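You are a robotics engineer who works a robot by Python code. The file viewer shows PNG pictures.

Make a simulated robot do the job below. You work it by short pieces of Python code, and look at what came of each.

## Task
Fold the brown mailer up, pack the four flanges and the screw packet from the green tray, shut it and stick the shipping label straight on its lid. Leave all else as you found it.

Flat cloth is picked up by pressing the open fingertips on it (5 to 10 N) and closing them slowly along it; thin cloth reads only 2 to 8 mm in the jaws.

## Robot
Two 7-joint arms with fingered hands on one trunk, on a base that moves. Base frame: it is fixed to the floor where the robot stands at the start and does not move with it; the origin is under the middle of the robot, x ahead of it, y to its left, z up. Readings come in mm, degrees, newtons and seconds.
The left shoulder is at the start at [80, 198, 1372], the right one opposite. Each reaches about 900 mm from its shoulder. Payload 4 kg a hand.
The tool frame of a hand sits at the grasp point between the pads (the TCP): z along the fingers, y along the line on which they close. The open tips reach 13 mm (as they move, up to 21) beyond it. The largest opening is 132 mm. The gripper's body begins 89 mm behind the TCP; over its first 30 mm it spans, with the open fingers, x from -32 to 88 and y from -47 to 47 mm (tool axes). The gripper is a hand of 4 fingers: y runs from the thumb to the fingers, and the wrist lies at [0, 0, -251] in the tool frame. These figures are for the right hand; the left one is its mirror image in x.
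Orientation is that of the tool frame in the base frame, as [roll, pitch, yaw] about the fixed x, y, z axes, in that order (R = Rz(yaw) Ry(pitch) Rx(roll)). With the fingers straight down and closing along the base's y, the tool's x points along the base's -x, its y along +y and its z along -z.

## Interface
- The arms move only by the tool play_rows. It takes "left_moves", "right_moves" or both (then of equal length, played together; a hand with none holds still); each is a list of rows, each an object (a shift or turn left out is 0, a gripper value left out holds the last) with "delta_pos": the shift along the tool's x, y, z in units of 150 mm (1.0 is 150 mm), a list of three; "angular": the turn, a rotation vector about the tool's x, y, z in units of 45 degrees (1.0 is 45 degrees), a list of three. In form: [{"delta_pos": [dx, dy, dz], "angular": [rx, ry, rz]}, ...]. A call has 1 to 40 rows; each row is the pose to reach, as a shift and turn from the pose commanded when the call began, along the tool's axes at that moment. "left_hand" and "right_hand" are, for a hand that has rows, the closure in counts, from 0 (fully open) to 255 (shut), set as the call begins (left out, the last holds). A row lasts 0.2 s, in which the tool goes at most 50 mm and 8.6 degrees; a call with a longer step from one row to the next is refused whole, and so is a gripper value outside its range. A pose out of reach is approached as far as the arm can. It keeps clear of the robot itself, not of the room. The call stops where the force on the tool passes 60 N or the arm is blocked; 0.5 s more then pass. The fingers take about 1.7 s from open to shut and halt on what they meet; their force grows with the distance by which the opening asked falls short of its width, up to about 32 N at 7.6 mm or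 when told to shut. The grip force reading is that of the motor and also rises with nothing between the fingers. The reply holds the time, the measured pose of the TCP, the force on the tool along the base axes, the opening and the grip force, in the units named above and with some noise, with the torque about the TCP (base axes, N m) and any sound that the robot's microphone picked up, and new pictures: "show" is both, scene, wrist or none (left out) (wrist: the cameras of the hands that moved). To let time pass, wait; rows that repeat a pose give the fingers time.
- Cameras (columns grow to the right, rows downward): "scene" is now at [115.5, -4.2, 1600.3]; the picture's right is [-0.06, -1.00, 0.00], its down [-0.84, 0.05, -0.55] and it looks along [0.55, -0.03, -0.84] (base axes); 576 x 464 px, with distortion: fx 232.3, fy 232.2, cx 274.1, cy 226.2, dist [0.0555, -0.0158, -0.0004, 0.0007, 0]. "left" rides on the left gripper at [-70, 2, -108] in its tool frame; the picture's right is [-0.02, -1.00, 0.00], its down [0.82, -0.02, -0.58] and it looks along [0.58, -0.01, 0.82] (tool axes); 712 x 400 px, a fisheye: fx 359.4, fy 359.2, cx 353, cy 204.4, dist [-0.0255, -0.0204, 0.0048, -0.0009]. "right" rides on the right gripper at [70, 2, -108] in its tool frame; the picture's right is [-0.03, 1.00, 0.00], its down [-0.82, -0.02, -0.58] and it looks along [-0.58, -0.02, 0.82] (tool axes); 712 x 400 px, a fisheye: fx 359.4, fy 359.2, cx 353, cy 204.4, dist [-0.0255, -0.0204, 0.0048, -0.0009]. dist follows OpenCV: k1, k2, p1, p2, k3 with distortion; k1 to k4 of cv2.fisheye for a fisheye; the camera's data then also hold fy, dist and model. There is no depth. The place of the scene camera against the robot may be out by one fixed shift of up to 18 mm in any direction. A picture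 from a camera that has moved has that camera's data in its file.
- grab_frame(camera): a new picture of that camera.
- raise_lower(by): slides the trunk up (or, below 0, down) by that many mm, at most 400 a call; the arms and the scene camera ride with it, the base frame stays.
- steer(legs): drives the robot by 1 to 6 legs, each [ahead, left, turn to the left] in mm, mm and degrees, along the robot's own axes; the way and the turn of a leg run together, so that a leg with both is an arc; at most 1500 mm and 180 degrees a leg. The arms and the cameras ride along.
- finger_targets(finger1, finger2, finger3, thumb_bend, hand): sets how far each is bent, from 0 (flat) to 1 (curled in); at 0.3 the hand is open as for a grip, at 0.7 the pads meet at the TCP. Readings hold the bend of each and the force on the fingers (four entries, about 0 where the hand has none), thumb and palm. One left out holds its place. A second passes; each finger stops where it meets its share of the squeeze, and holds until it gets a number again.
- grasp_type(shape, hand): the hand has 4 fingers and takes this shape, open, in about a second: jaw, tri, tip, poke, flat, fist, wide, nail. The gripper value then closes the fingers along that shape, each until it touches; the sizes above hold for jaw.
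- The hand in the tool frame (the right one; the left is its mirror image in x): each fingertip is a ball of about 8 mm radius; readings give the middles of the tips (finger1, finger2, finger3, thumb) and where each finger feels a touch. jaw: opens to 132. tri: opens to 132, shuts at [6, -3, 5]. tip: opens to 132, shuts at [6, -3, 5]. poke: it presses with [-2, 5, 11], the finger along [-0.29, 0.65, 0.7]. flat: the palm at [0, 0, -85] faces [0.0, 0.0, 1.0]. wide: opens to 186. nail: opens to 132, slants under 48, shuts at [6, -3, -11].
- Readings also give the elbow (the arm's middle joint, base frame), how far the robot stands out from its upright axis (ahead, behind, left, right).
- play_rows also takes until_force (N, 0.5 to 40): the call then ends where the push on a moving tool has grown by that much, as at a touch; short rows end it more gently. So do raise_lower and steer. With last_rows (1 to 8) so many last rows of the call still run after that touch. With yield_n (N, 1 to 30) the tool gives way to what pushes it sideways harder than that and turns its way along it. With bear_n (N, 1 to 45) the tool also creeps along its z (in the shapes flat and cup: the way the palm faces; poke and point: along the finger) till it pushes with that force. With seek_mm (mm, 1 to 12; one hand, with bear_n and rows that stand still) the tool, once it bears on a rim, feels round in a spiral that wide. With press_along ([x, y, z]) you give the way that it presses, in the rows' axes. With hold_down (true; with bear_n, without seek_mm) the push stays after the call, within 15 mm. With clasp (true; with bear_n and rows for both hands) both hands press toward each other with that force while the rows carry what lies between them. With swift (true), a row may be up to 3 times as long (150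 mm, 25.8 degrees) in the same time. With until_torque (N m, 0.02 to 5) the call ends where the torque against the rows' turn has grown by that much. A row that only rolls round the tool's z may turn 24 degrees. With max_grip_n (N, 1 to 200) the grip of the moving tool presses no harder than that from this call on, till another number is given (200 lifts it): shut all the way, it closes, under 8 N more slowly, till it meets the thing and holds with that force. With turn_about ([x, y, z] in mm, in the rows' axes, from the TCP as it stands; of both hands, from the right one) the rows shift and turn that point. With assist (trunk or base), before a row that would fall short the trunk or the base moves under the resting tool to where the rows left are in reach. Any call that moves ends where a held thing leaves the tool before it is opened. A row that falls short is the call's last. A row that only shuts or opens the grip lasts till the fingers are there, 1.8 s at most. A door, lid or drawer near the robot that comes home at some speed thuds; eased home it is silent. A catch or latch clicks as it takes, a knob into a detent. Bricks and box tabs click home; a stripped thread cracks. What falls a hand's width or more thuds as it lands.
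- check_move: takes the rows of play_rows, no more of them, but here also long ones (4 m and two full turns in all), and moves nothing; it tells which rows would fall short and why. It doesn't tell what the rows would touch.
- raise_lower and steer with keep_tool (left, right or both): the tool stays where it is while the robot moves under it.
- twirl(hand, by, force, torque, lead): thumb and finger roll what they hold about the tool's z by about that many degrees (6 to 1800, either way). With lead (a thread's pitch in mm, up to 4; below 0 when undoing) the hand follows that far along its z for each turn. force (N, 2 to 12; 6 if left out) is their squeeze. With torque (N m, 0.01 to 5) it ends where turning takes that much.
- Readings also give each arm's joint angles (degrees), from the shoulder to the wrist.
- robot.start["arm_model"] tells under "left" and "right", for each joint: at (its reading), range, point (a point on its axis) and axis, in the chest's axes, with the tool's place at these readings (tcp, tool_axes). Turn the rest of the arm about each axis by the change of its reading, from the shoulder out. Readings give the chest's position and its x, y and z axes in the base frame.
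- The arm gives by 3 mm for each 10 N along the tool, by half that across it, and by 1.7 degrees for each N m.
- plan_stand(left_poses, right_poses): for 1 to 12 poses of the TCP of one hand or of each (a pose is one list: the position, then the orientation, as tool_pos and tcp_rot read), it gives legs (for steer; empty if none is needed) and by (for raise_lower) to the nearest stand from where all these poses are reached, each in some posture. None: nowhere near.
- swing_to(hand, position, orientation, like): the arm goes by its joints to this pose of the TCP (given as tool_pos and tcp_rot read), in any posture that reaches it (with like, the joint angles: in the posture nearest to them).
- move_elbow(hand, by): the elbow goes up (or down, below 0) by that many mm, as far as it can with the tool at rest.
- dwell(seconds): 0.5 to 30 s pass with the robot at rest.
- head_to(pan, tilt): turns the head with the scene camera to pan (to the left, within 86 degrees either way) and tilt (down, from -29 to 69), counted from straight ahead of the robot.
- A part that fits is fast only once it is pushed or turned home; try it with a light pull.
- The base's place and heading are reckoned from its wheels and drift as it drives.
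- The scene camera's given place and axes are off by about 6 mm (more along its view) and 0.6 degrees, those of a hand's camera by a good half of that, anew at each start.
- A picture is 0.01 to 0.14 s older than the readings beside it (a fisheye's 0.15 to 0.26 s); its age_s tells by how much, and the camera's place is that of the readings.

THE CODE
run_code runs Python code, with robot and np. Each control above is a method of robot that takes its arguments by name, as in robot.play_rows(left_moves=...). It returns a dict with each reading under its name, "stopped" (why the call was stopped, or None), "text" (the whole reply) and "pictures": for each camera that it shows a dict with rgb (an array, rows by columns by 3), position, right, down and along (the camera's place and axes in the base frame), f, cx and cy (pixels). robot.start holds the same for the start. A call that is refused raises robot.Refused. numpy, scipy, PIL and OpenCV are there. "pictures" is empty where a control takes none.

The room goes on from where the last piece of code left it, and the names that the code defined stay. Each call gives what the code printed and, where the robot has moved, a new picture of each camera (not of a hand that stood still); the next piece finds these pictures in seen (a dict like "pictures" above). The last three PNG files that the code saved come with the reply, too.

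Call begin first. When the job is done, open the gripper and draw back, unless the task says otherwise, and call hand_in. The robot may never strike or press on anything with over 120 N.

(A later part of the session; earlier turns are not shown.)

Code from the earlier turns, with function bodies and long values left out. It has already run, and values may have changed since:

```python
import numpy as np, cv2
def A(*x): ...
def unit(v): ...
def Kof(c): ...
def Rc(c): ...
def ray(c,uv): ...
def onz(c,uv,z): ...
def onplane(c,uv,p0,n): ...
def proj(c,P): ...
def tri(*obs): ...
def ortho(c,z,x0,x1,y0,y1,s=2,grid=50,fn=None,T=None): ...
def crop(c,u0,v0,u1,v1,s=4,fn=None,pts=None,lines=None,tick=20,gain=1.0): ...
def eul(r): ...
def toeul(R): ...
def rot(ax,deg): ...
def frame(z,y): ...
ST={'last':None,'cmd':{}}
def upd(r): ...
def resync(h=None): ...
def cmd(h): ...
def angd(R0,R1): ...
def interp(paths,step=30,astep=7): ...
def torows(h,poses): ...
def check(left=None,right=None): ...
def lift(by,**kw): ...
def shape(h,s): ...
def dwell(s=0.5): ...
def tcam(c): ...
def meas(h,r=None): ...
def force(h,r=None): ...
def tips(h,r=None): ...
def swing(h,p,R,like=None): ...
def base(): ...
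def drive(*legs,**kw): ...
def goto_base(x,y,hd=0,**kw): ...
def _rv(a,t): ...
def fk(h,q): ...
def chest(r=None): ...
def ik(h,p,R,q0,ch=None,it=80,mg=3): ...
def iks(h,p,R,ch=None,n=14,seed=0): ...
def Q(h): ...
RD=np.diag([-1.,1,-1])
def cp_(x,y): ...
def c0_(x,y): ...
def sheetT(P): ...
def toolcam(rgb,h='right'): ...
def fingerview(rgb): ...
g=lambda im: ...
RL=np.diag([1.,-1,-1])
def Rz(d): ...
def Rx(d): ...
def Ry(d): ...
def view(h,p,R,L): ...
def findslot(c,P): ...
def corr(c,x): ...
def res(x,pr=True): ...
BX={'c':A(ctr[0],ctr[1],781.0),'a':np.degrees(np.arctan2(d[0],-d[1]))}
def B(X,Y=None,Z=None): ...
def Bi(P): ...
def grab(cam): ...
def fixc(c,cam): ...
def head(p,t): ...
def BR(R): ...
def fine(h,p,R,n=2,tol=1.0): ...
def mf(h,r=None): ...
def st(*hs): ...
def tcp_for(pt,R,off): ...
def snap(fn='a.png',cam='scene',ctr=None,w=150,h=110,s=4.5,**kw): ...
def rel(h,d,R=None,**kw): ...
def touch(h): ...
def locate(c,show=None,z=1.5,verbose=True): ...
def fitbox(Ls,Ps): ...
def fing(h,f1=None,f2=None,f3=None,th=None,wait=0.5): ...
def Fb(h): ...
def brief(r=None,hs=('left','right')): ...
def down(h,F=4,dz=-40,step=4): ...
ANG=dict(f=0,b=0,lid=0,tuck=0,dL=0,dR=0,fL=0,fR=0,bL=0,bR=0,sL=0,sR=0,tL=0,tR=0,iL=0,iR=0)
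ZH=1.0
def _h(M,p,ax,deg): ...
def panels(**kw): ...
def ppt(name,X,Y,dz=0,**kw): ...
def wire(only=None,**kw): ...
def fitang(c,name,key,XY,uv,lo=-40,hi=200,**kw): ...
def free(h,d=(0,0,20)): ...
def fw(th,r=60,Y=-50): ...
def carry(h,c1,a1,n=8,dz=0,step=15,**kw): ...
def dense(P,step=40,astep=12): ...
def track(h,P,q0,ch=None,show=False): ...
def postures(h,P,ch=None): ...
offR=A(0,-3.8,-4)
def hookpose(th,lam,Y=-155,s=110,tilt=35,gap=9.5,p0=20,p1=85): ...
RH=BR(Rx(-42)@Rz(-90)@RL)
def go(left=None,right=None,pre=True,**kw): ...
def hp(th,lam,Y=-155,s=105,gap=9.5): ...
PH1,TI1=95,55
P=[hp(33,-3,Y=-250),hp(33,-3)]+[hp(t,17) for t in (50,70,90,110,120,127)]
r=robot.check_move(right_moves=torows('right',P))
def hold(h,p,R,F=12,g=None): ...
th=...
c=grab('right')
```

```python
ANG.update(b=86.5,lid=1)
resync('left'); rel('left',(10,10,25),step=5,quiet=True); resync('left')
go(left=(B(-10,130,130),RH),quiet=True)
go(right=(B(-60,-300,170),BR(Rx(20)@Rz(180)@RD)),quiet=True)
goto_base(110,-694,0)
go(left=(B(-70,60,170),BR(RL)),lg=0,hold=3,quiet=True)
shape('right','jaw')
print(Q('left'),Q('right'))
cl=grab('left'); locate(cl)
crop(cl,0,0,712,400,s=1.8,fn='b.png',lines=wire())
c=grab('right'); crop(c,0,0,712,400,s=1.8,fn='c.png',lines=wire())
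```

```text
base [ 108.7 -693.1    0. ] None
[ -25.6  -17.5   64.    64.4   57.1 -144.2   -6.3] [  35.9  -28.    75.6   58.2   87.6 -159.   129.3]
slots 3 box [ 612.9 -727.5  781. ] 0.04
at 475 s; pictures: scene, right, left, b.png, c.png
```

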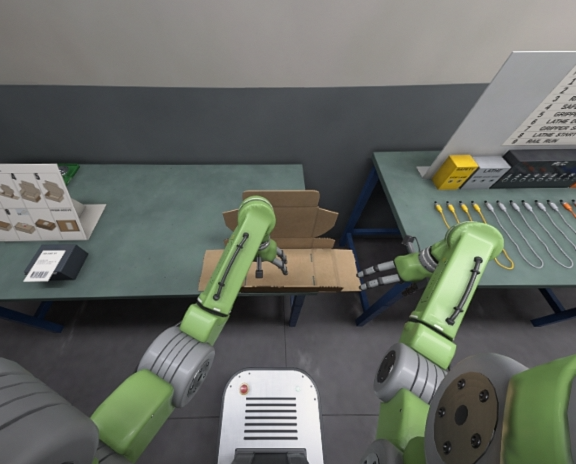

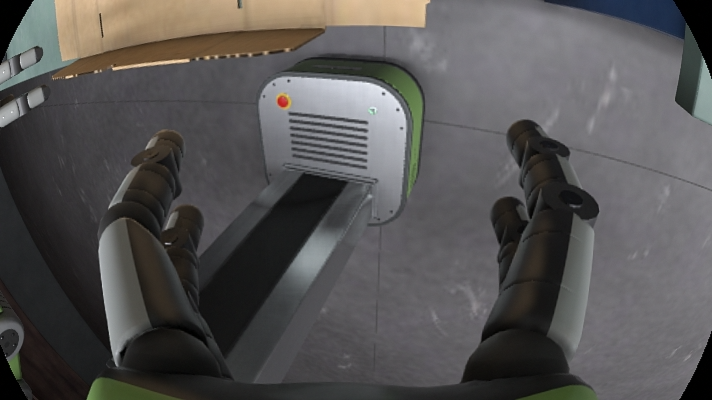

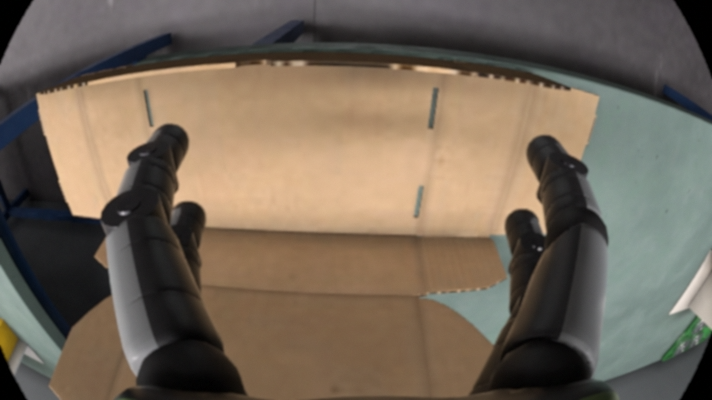

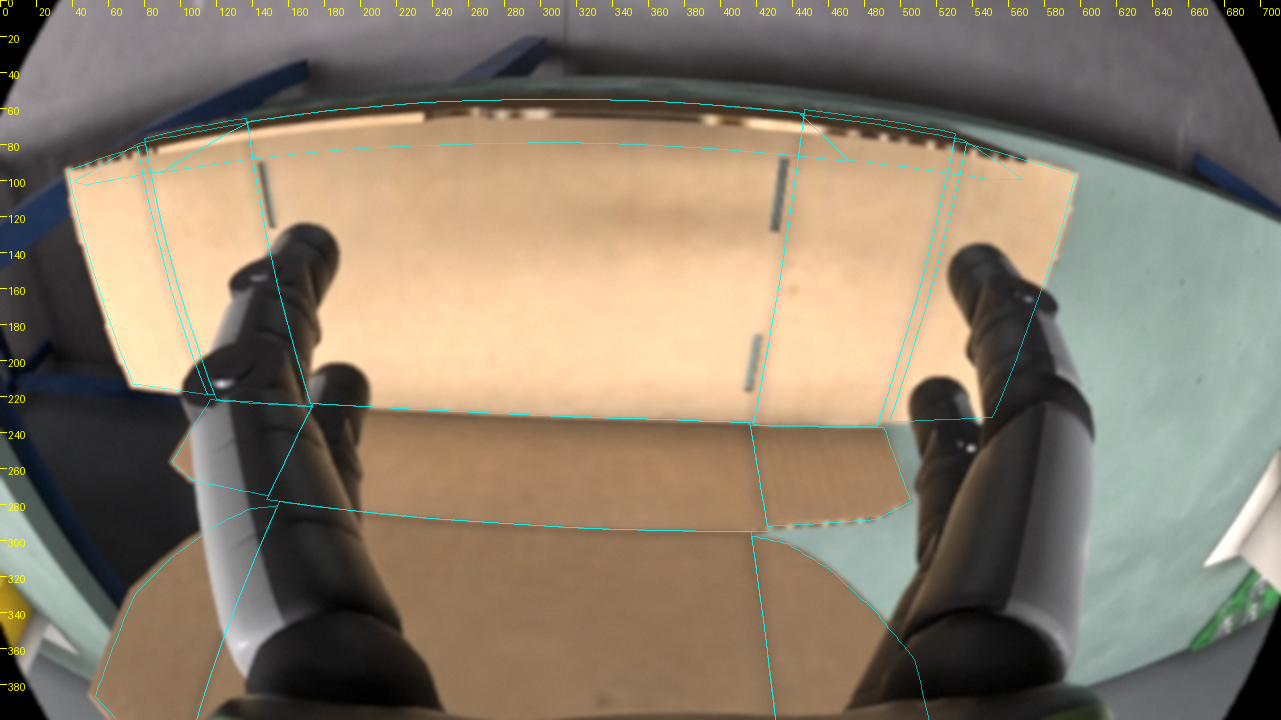

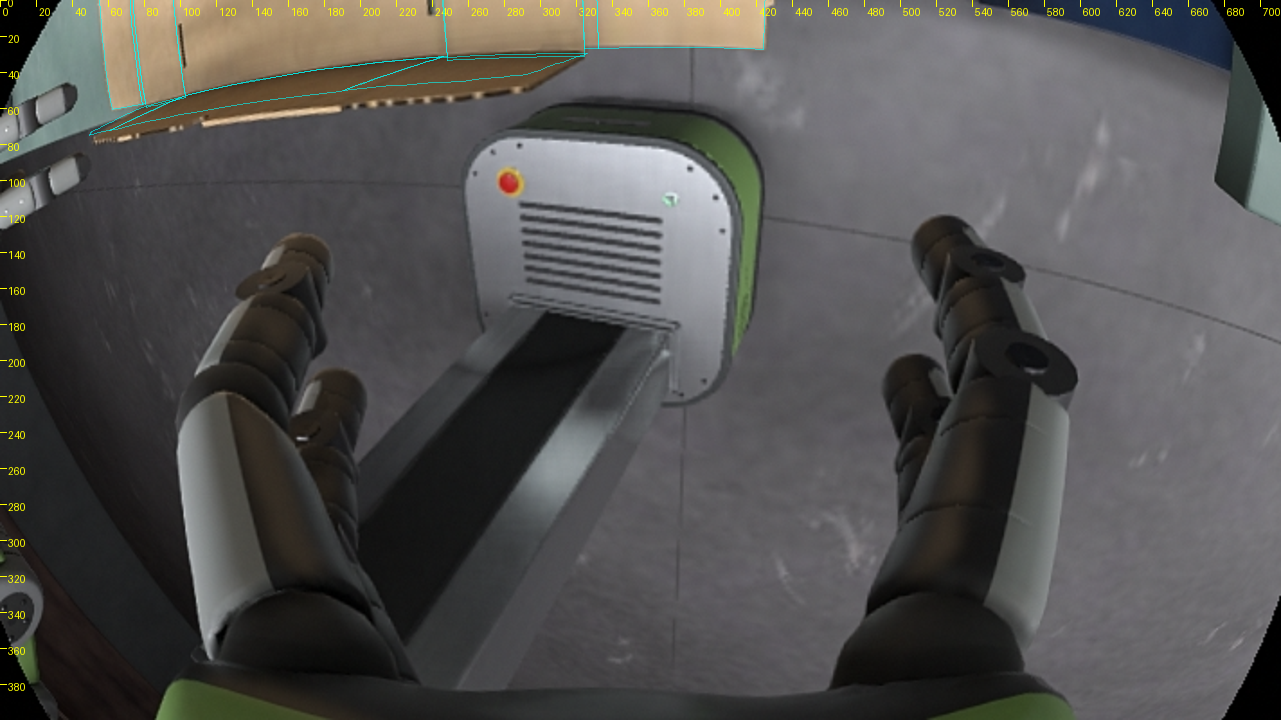

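```python
print(fitang(cl,'f','f',(-165,-30),(230,66),60,100))
ANG['f']=83
go(left=(B(-40,260,190),BR(RL)),quiet=True)
RP=BR(Ry(-5)@Rz(90)@RD)
go(right=[(B(-80,-200,160),BR(Rz(135)@RD)),(B(-95,-20,130),RP)],rg=165,hold=2,quiet=True); fine('right',B(-95,-20,130),RP)
go(right=(B(-92,-20,36),RP),hold=2,step=15,quiet=True); fine('right',B(-92,-20,36),RP)
go(rg=255,hold=8,max_grip_n=10); resync('right')
carry('right',(574,-692),0.5,dz=1.5,astep=3,n=4)
go(rg=165,hold=6,quiet=True); resync('right'); rel('right',(0,0,95),quiet=True)
go(right=(B(-120,-140,150),RP),quiet=True)
go(left=(B(-60,40,160),BR(RL)),hold=3,quiet=True)
cl=grab('left'); locate(cl)
crop(cl,0,0,712,400,s=1.8,fn='b.png',lines=wire())
```

```text
(np.float64(82.5), np.float64(24.2))
PRECHECK (8 rows): ['right hand would fall short: row 5, 6, 7, 8 (row 5: joint 3, 7 at its end (1 is at the shoulder); short by 44.0 mm and 11.0 degrees; another posture of the arm reaches the last pose; with assist the robot looks for a place from which the rows are in reach)']
Traceback (most recent call last):
  File "code53", line 6, in <module>
    go(right=[(B(-80,-200,160),BR(Rz(135)@RD)),(B(-95,-20,130),RP)],rg=165,hold=2,quiet=True); fine('right',B(-95,-20,130),RP)
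    ~~^^^^^^^^^^^^^^^^^^^^^^^^^^^^^^^^^^^^^^^^^^^^^^^^^^^^^^^^^^^^^^^^^^^^^^^^^^^^^^^^^^^^^^^
  File "code48", line 12, in go
    print('PRECHECK (%d rows):'%len(idx),[l for l in r['text'].split('\n') if 'fingertips' not in l]); raise RuntimeError('precheck')
                                                                                                       ^^^^^^^^^^^^^^^^^^^^^^^^^^^^^^
RuntimeError: precheck
at 477 s; pictures: scene, left
```

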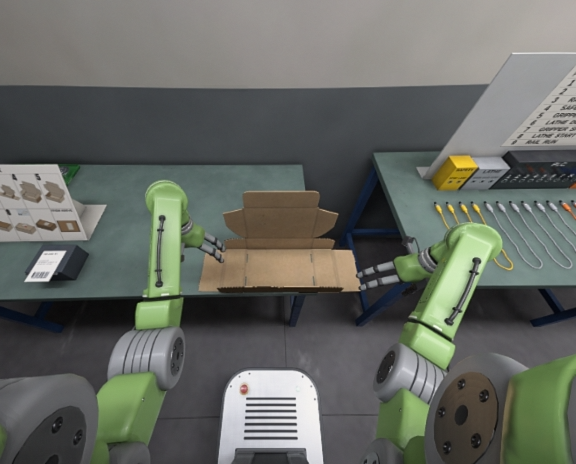

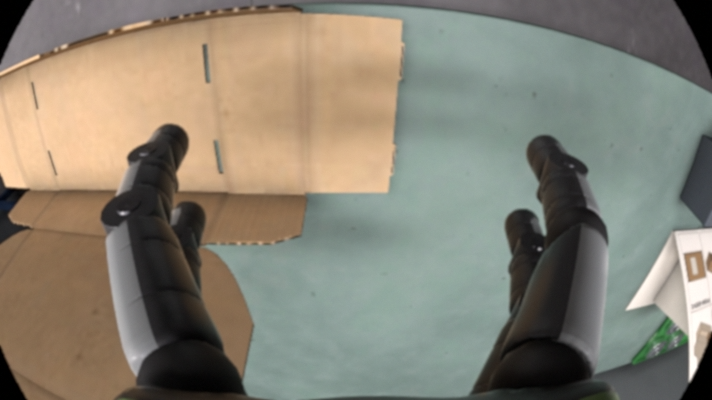

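```python
RP=BR(Ry(-5)@Rz(-90)@RD)
go(right=[(B(-90,-200,150),BR(Ry(-5)@Rz(-135)@RD)),(B(-95,-20,120),RP)],rg=165,hold=2,quiet=True); fine('right',B(-95,-20,120),RP)
go(right=(B(-92,-20,36),RP),hold=2,step=15,quiet=True); fine('right',B(-92,-20,36),RP)
go(rg=255,hold=8,max_grip_n=10); resync('right')
carry('right',(574,-692),0.5,dz=1.5,astep=3,n=4)
go(rg=165,hold=6,quiet=True); resync('right'); rel('right',(0,0,85),quiet=True)
go(right=(B(-110,-170,130),RP),quiet=True)
go(left=(B(-50,60,150),BR(RL)),hold=3,quiet=True)
cl=grab('left'); locate(cl)
crop(cl,0,0,712,400,s=1.8,fn='b.png',lines=wire())
```

```text
TEXT: stops so far: 1
  R p [ 521.7 -746.8  816. ] box [-91.3 -19.2  35. ] F [-0.1 -0.   0.1] w 0.1 ff [8.6, 8.1, 7.8, 0.0, 9.1, 0.0]
  TEXT: stops so far: 1
  R p [ 484.7 -711.6  818.2] box [-128.3   15.9   37.2] F [-0.1 -0.1 -0.5] w 0.1 ff [10.1, 7.7, 8.8, 0.0, 8.7, 0.0]
slots 3 box [ 577.2 -692.8  781. ] -0.68
at 499 s; pictures: scene, right, left, b.png
```

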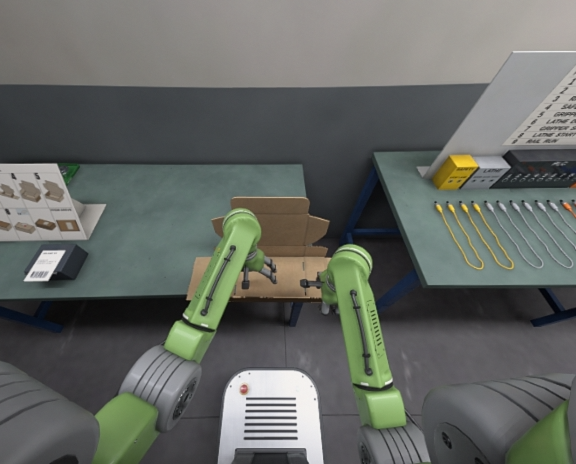

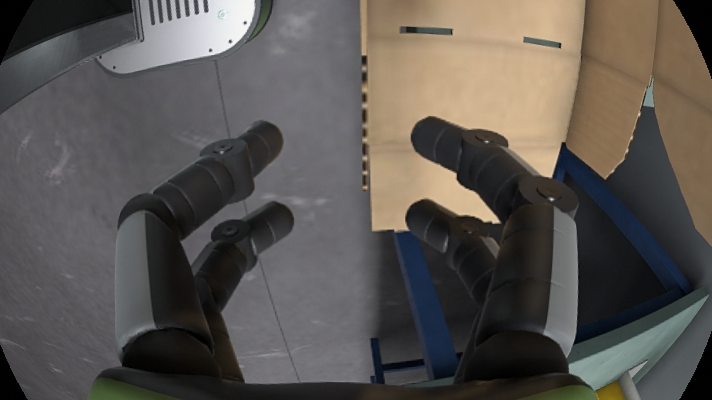

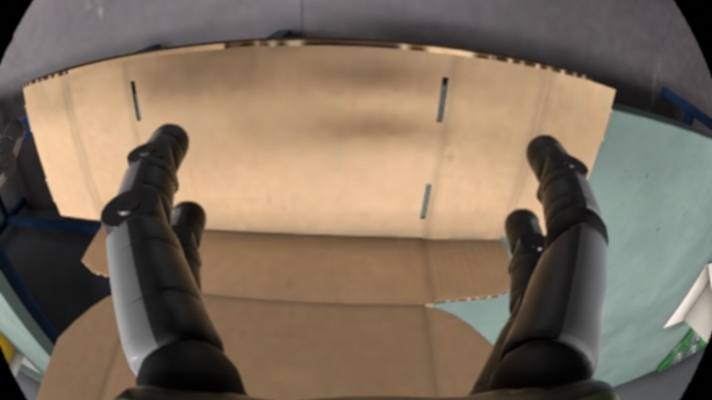

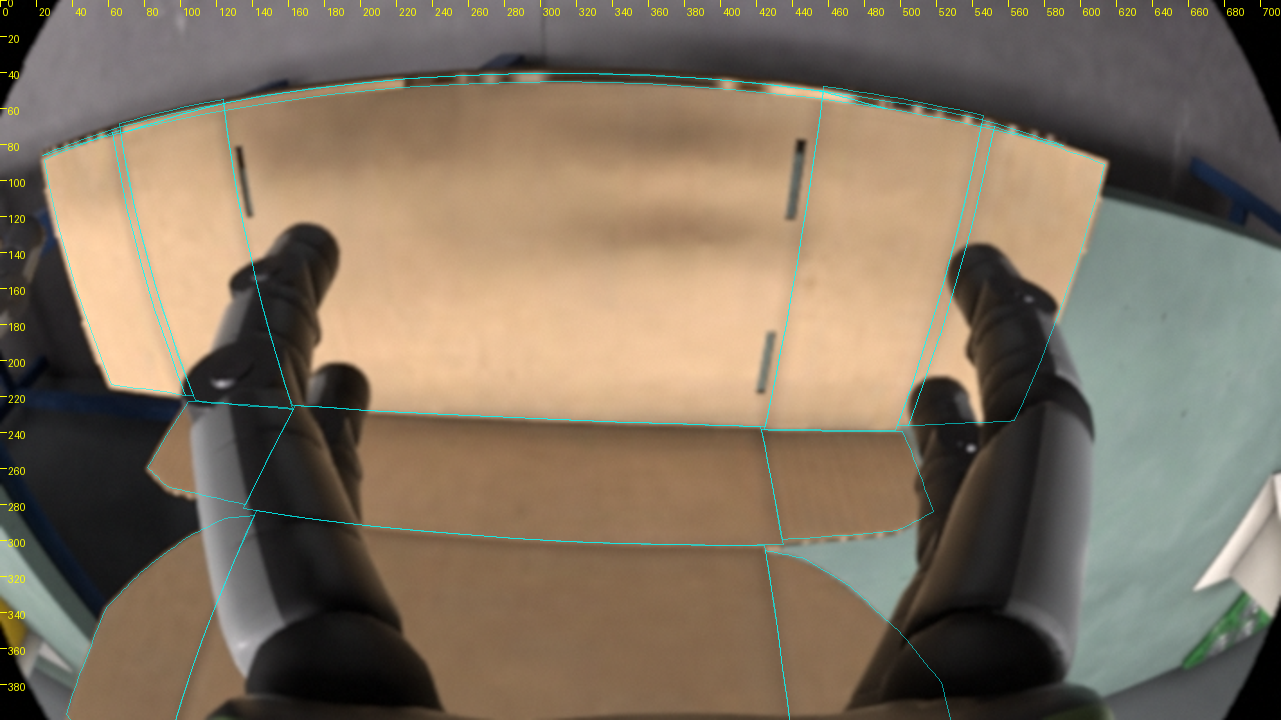

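```python
SPH=[(x,s*y,z,r) for x in (18,-18) for s in (1,-1) for (y,z,r) in ((7,5,8),(18,-12,9),(32,-37,10))]
def push_tcp(P0,n,R,sph=SPH,t=1.5):
    """world TCP such that the sphere set touches the plane through P0 (normal n toward hand), touching sphere right at P0"""
    S=np.array(sph,float); W=S[:,:3]@R.T; d=W@n-S[:,3]; m=d<d.min()+0.8
    w=W[m].mean(0); return P0+n*(t-d.min())-(w-n*(w@n))
def pn(name,X,Y,**kw):
    a=B(ppt(name,X,Y,0,**kw)); b=B(ppt(name,X,Y,-1,**kw)); return a,b-a
hold('left',B(12,60,15),BR(RL),14,g=110)
RF=BR(Ry(-48)@Rz(-90)@RD)
def fpush(t): 
    P0,n=pn('f',-88-56,-85,f=t); return push_tcp(P0,n,RF),RF
go(right=(B(-160,-110,90),RF),rg=250,hold=3,quiet=True)
go(right=fpush(70),quiet=True); fine('right',*fpush(70))
go(right=[fpush(t) for t in (80,90,100,110,116,122)],step=8,hold=3,quiet=True); print(Fb('right'),Bi(meas('right')[0]),Bi(cmd('right')[0]))
go(right=[fpush(t) for t in (110,95,80,70)],step=10,hold=2,quiet=True)
c=grab('right'); crop(c,0,0,712,400,s=1.8,fn='b.png',lines=wire(['base','f','fR'],f=88))
```

```text
TEXT: stops so far: 1
  L p [ 591.  -635.6  797.3] box [13.1 57.4 16.3] F [-3.4  0.5 13.4] w 75.1 ff [5.2, 4.3, 5.6, 0.0, 0.0, 0.1]
[-3.6 -0.8  0.8] [-75.  -83.9  50.7] [-74.8 -85.   51.7]
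at 516 s; pictures: scene, right, left, b.png
```

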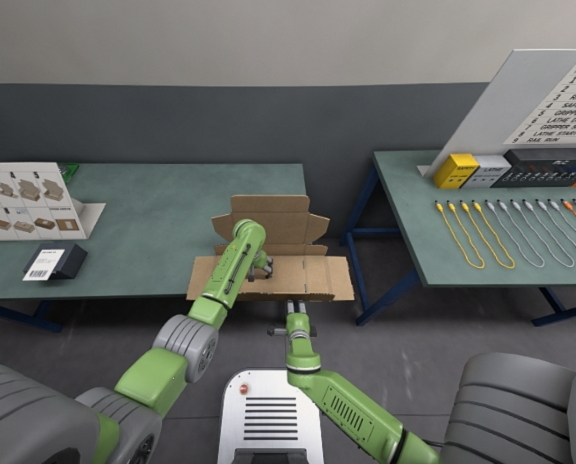

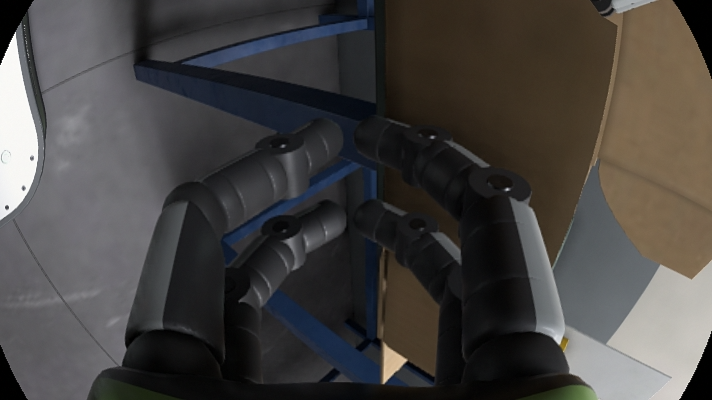

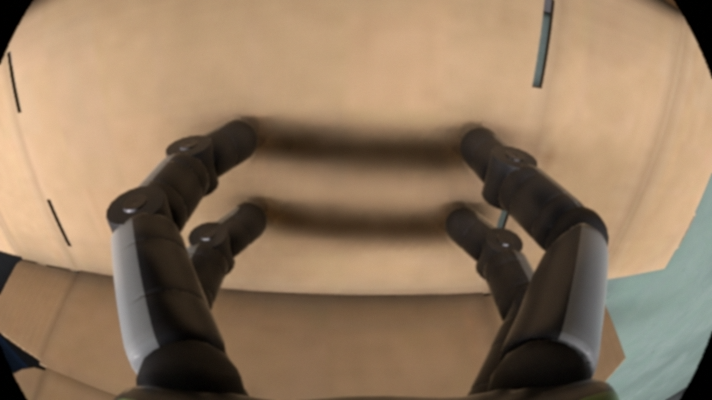

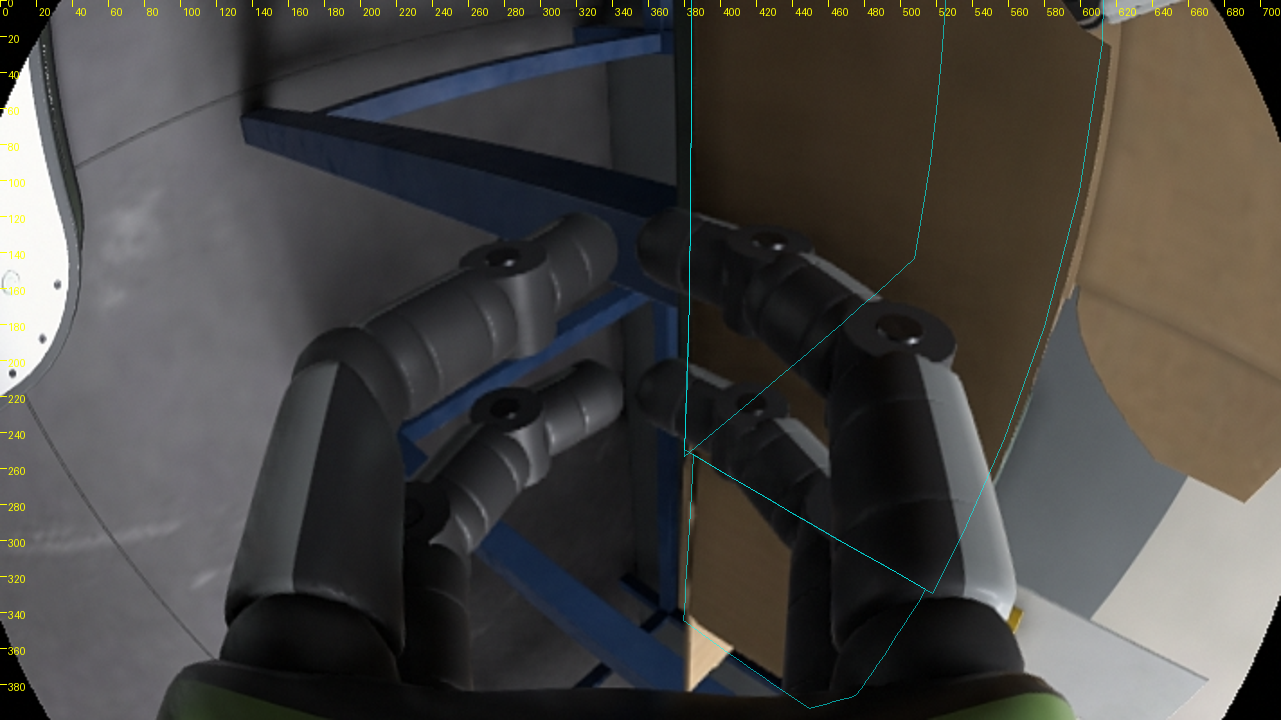

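```python
RE=BR(Rx(42)@RD)
go(right=[(B(-150,-130,130),RF),(B(-110,-200,150),BR(Ry(-10)@Rx(10)@Rz(-30)@RD)),(B(-70,-210,130),BR(Rx(15)@RD))],rg=0,hold=3,quiet=True)
c=grab('right'); crop(c,0,0,712,400,s=1.8,fn='b.png',lines=wire(f=88)); print(Q('right'))
def earpush(name,t,R,r=58,Z=36):
    s=1 if name[1]=='L' else -1; X=(-88-Z) if name[0]=='f' else (88+Z)
    P0,n=pn(name,X,s*(131+r),**{name:t}); return push_tcp(P0,n,R),R
for nm in ('fR','bR'):
    print(nm,[Bi(earpush(nm,t,RE)[0]).round().tolist() for t in (-15,0,30,60,90,118)])
    check(right=[(Bi(earpush(nm,-15,RE)[0])*0+B(0,-300,120),RE)]+[earpush(nm,t,RE) for t in (-15,0,30,60,90,118)])
```

```text
TEXT: right hand out of reach, approached as far as the arm can: row 12 (row 12: the arm would meet the robot's body; short by 4.0 mm and 3.0 degrees) | stops so far: 2 | stopped in row 12 (right hand): the arm was blocked (arm near the robot's body)
  R p [ 449.6 -858.8  922. ] box [-125.6 -167.5  141. ] F [-0.2 -0.3  0. ] w 131.3 ff [0.1, 0.1, 0.1, 0.0, 0.0, 0.1]
[  5.1 -50.6  28.7 128.9  41.5 -95.   -9.8]
fR [[-136.0, -136.0, 27.0], [-122.0, -188.0, -14.0], [-91.0, -189.0, 4.0], [-66.0, -176.0, 31.0], [-35.0, -149.0, 43.0], [-19.0, -121.0, 43.0]]
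right hand would fall short: row 1, 2, 3, 4, 5, 6, 7 (row 1: the arm would meet the robot's body; short by 181.0 mm and 59.0 degrees; another posture of the arm reaches the last pose; with assist the robot looks for a place from which the rows are in reach)
right fingertips at the last pose, as now bent (base frame): [[632.0, -678.0, 868.0], [668.0, -674.0, 868.0], [680.0, -783.0, 769.0], [645.0, -788.0, 769.0]]
bR [[134.0, -136.0, 29.0], [120.0, -188.0, -13.0], [89.0, -191.0, 15.0], [63.0, -177.0, 39.0], [32.0, -149.0, 40.0], [17.0, -121.0, 39.0]]
right hand would fall short: row 1, 2, 3, 4, 5, 6, 7 (row 1: the arm would meet the robot's body; short by 181.0 mm and 59.0 degrees; another posture of the arm reaches the last pose; with assist the robot looks for a place from which the rows are in reach)
right fingertips at the last pose, as now bent (base frame): [[667.0, -674.0, 865.0], [703.0, -670.0, 865.0], [716.0, -779.0, 766.0], [680.0, -783.0, 766.0]]
at 519 s; pictures: scene, right, b.png
```

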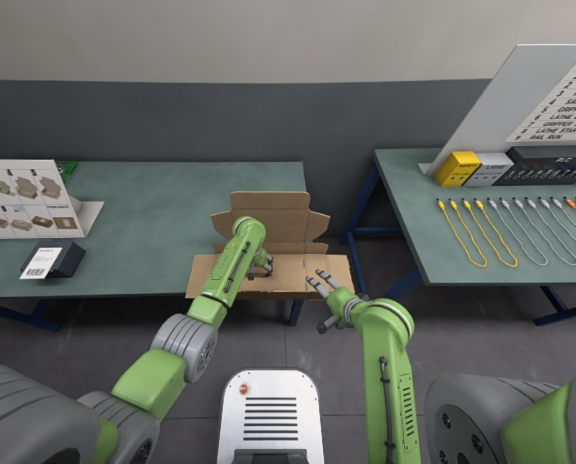

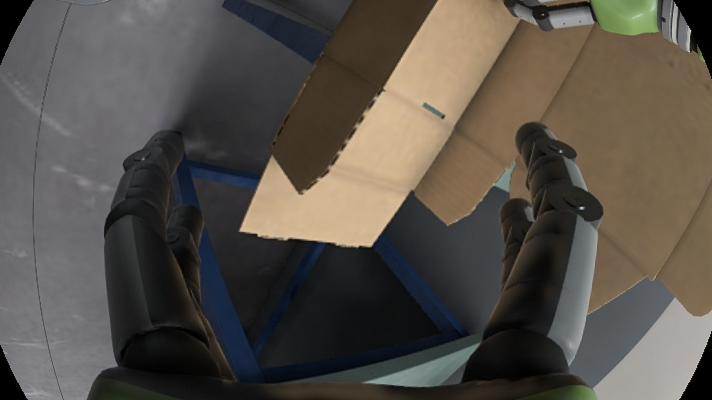

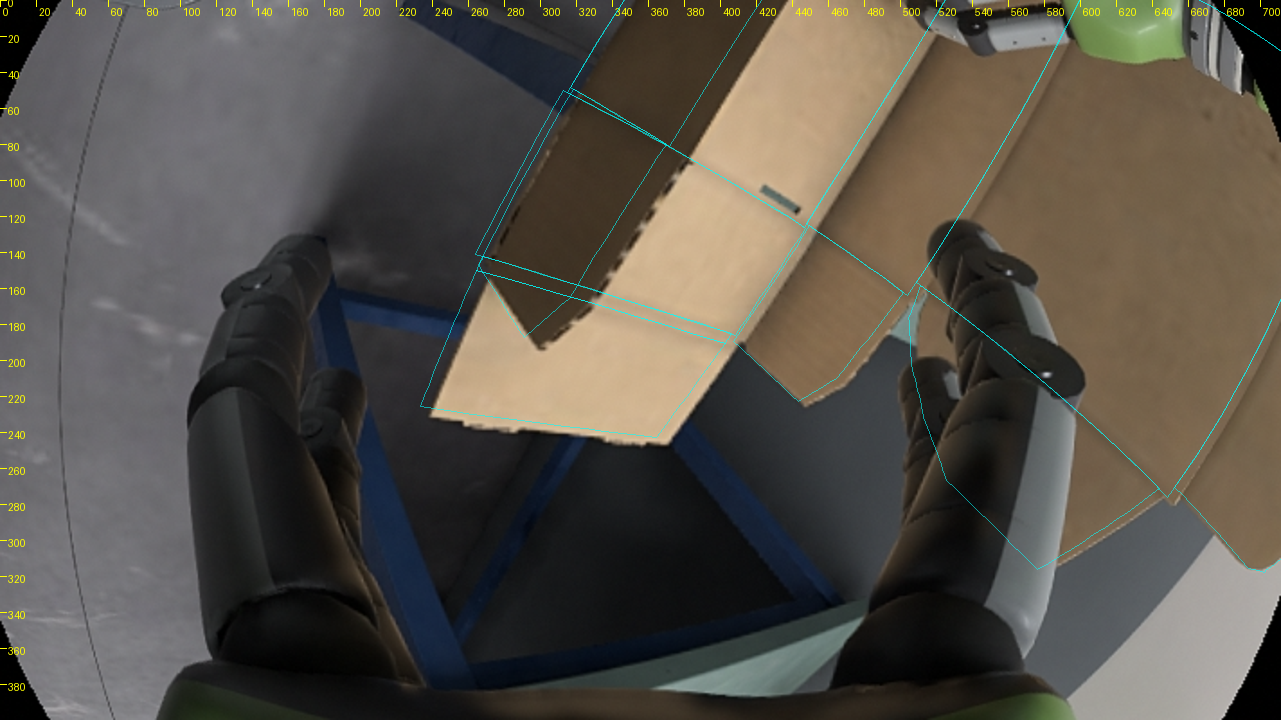

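```python
lib8=r'''
_FB=[0,0.15,0.3,0.5,0.7,0.77,0.85,1.0]
_TIP=np.array([(104,-13.5),(90,-3.4),(74,5),(41.5,5.2),(8,5),(-3.8,-4),(-14.4,-17),(-21,-44)])
_DIP=np.array([(87,-29),(77,-22),(65,-17),(43,-15),(19,-12),(13,-15),(7,-20),(0,-32)])
_PIP=np.array([(66,-55),(61,-50),(55,-46),(44,-41),(32,-38),(31,-38),(30,-38),(29,-38)])
def _ip(T,b): return np.array([np.interp(b,_FB,T[:,0]),np.interp(b,_FB,T[:,1])])
def tipoff(b,side): t=_ip(_TIP,b); return A(0,side*t[0],t[1])
def g2b(g): return 0.3+0.4*g/255.
def handsph(h,bp,bm):
    S=[];names=[]
    for side,b,nm in ((1,bp,'f+'),(-1,bm,'f-')):
        J=[A(28,-87),_ip(_PIP,b),_ip(_DIP,b),_ip(_TIP,b)]
        for x in (18,-18):
            for i in range(3):
                for t in (0,.33,.66):
                    q=J[i]+(J[i+1]-J[i])*t; S.append((x,side*q[0],q[1],[10.5,9.5,8.5][i])); names.append(nm+'pmd'[i])
            S.append((x,side*J[3][0],J[3][1],8)); names.append(nm+'tip')
    for x in (-14,14):
        for y in (-28,-9,9,28):
            for z in (-105,-125): S.append((x,y,z,20)); names.append('palm')
    m=1 if h=='right' else -1
    for x,z in ((72,-112),(55,-130),(35,-140)): S.append((m*x,0,z,17)); names.append('cam')
    for z,r in ((-150,40),(-180,42),(-215,50),(-255,80)): S.append((0,0,z,r)); names.append('wrist')
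    return np.array(S,float),names
def _pd(Pl,poly):
    poly=np.array(poly,float); q=Pl[:,:2]; a=poly; b=np.roll(poly,-1,0); ab=b-a
    t=np.clip(((q[:,None]-a)*ab).sum(-1)/(ab*ab).sum(-1),0,1); d=np.linalg.norm(q[:,None]-(a+t[...,None]*ab),axis=-1).min(1)
    cr=ab[:,0]*(q[:,None,1]-a[:,1])-ab[:,1]*(q[:,None,0]-a[:,0]); ins=(cr>=0).all(1)|(cr<=0).all(1)
    return np.hypot(np.where(ins,0,d),Pl[:,2]-ZH)
def clear(h,p,R,bp,bm=None,lim=12,**kw):
    S,names=handsph(h,bp,bp if bm is None else bm); W=Bi(p+S[:,:3]@R.T); out={}
    for n,(M,poly) in panels(**kw).items():
        d=_pd((W-M[:3,3])@M[:3,:3],poly)-S[:,3]-1.5; i=d.argmin()
        if d[i]<lim: out[n]=(int(round(d[i])),names[i])
    z=W[:,2]-S[:,3]; i=z.argmin()
    if z[i]<lim: out['table']=(int(round(z[i])),names[i])
    return out
def hh(pl,Rl,bl,pr,Rr,br):
    Sl,nl=handsph('left',*bl); Sr,nr=handsph('right',*br); a=pl+Sl[:,:3]@Rl.T; b=pr+Sr[:,:3]@Rr.T
    d=np.linalg.norm(a[:,None]-b[None],axis=-1)-Sl[:,3][:,None]-Sr[:,3][None]; i,j=np.unravel_index(d.argmin(),d.shape); return int(d[i,j]),nl[i],nr[j]
TIPS=[(x,s*7,5,8) for x in (18,-18) for s in (1,-1)]
'''
open('lib8.py','w').write(lib8); exec(lib8)
ANG['f']=88.5
def earpush(name,t,R,r=60,Z=38):
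    s=1 if name[1]=='L' else -1; X=(-88-Z) if name[0]=='f' else (88+Z)
    P0,n=pn(name,X,s*(131+r),**{name:t}); return push_tcp(P0,n,R,TIPS),R
for nm in ('fR','bR'):
    for t in (-15,0,20,40,60,80,100,118):
        p,R=earpush(nm,t,RE); print(nm,t,Bi(p).round(),clear('right',p,R,0.7,**{nm:t}),hh(*meas('left'),(.47,.47),p,R,(.7,.7)))
p,R=cmd('right'); print(R)
check(right=[(p+A(30,-130,0),R),(B(-100,-320,110),BR(Ry(-10)@Rx(10)@Rz(-30)@RD)),(B(-120,-280,80),RE),earpush('fR',-15,RE),earpush('fR',118,RE),(B(0,-280,60),RE),(B(130,-280,60),RE),earpush('bR',-15,RE)])
```

```text
fR -15 [-132. -185.   47.] {'fR': (-6, 'f-d')} (199, 'f+m', 'f+tip')
fR 0 [-117. -194.   42.] {'fR': (-2, 'f+m')} (200, 'f+m', 'f+tip')
fR 20 [ -95. -199.   38.] {'fR': (-1, 'f+d')} (197, 'f+m', 'f+tip')
fR 40 [ -76. -192.   39.] {'fR': (0, 'f+tip')} (183, 'f+m', 'f+tip')
fR 60 [ -60. -178.   39.] {'fR': (-1, 'f+tip')} (166, 'f+m', 'f+tip')
fR 80 [ -50. -159.   40.] {'fR': (-1, 'f+tip')} (146, 'f+m', 'f+tip')
fR 100 [ -10. -138.   40.] {'fR': (-1, 'f+tip')} (123, 'f+m', 'f+tip')
fR 118 [ -14. -120.   40.] {'fR': (-1, 'f+tip')} (104, 'f+m', 'f+tip')
bR -15 [ 133. -185.   46.] {'bR': (-6, 'f-d')} (186, 'f+m', 'f+tip')
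bR 0 [ 118. -194.   42.] {'bR': (-3, 'f+m')} (190, 'f+m', 'f+tip')
bR 20 [  97. -199.   39.] {'bR': (-1, 'f+m')} (188, 'f+m', 'f+tip')
bR 40 [  77. -192.   40.] {'bR': (-1, 'f+d')} (177, 'f+m', 'f+tip')
bR 60 [  61. -178.   41.] {'bR': (-1, 'f+tip')} (162, 'f+m', 'f+tip')
bR 80 [  51. -159.   41.] {'bR': (-1, 'f+tip')} (143, 'f+m', 'f+tip')
bR 100 [  12. -138.   42.] {'bR': (-1, 'f+tip')} (123, 'f+m', 'f+tip')
bR 118 [  15. -120.   41.] {'bR': (-1, 'f+tip')} (104, 'f+m', 'f+tip')
[[-0.5  0.7  0.5]
 [ 0.8  0.5  0.2]
 [-0.1  0.5 -0.9]]
right hand would fall short: row 1, 2, 3, 4, 5, 6, 7, 8 (row 1: the arm would meet the robot's body; short by 131.0 mm and 0.0 degrees; another posture of the arm reaches the last pose; with assist the robot looks for a place from which the rows are in reach)
right fingertips at the last pose, as now bent (base frame): [[790.0, -724.0, 871.0], [826.0, -720.0, 871.0], [839.0, -829.0, 772.0], [803.0, -833.0, 772.0]]
at 519 s; pictures: scene
```

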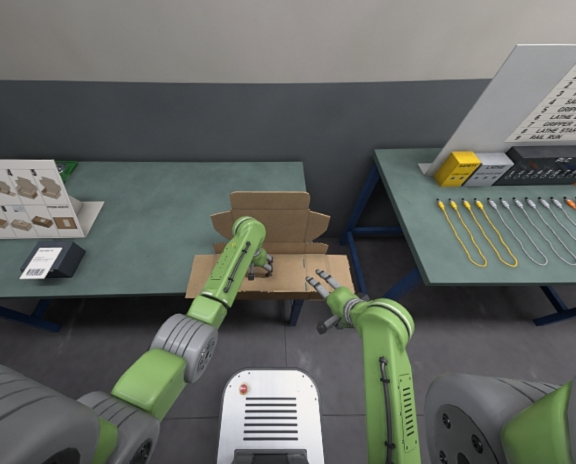

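```python
resync('right'); p,R=cmd('right')
Rv=frame([0,0,-1],R[:,1])
def ck(**k):
    r=robot.check_move(**{h+'_moves':torows(h,v if isinstance(v,list) else [v]) for h,v in k.items()}); print([l for l in r['text'].split('\n') if 'fingertips' not in l]); return 'fall short' not in r['text']
ck(right=(p,Rv)); ck(right=(p+A(50,0,0),R)); ck(right=(p+A(10,0,-30),R)); ck(right=(p+A(20,-30,-20),Rv))
print(ST['last']['right_elbow'],ST['last']['trunk travel left (down, up)'])
```

```text
['every row is in reach']
['every row is in reach']
['every row is in reach']
['every row is in reach']
[143.2, -862.9, 1082.7] [-769.0, 71.0]
at 519 s; pictures: scene
```

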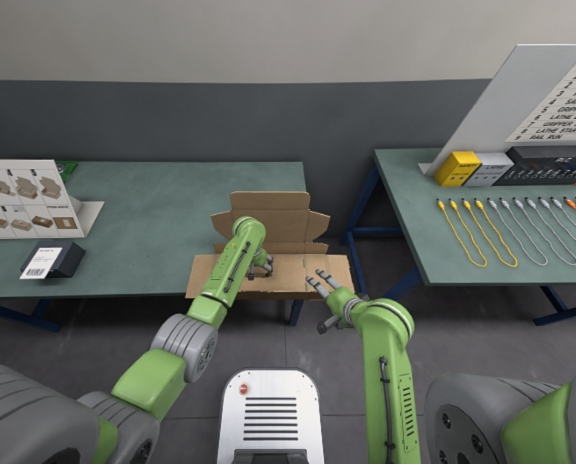

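```python
go(right=(p+A(20,-30,-10),Rv),rg=252,quiet=True); print(Q('right'))
go(right=(B(-110,-260,110),BR(Rx(15)@RD)),quiet=True); print(Q('right'))
ck(right=[(B(-135,-250,60),RE),earpush('fR',-15,RE),earpush('fR',118,RE),(B(0,-280,60),RE),(B(130,-280,60),RE),earpush('bR',-15,RE),earpush('bR',118,RE)])
```

```text
[  -0.4  -37.9   57.2   92.9   59.8 -147.5   24.2]
[  24.2  -28.9   45.5   92.7   78.7 -152.3  -44.2]
['right hand would fall short: row 5 (row 5: the arm is stretched; short by 16.0 mm and 0.0 degrees; another posture of the arm reaches the last pose; with assist the robot looks for a place from which the rows are in reach)']
at 524 s; pictures: scene, right
```

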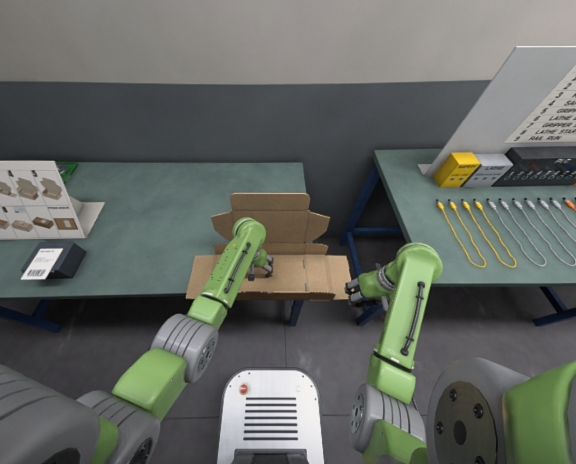

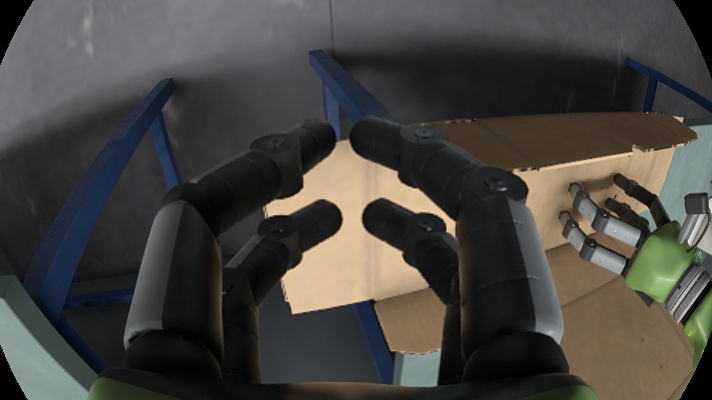

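```python
c=grab('right'); crop(c,0,0,712,400,s=1.5,fn='b.png',lines=wire())
go(right=[(B(-140,-240,70),RE),earpush('fR',-18,RE)],quiet=True); fine('right',*earpush('fR',-18,RE))
for seq in ((0,15,30),(45,60),(75,88),(100,110,117)):
    go(right=[earpush('fR',t,RE) for t in seq],step=10,hold=3,quiet=True); print(seq[-1],Fb('right'),ST['last']['right_finger forces'])
c=grab('right'); crop(c,0,0,712,400,s=1.5,fn='c.png',lines=wire(fR=117))
go(right=[earpush('fR',t,RE) for t in (105,92)]+[(B(-10,-200,45),RE),(B(-10,-240,110),RE)],step=15,hold=2,quiet=True)
c=grab('right'); crop(c,0,0,712,400,s=1.5,fn='a.png',lines=wire(fR=85))
```

```text
30 [-2.1 -0.6 -0.5] [0.1, 1.2, 0.0, 0.0, 0.1, 0.0]
60 [-2.  -1.7 -0.3] [0.1, 2.6, 0.1, 0.0, 0.0, 0.1]
88 [-0.1 -1.3 -0.3] [0.5, 0.5, 0.0, 0.1, 0.0, 0.0]
117 [ 0.3 -0.4  0.3] [0.9, 0.0, 0.0, 0.1, 0.0, 0.1]
at 542 s; pictures: scene, right, b.png, c.png, a.png
```

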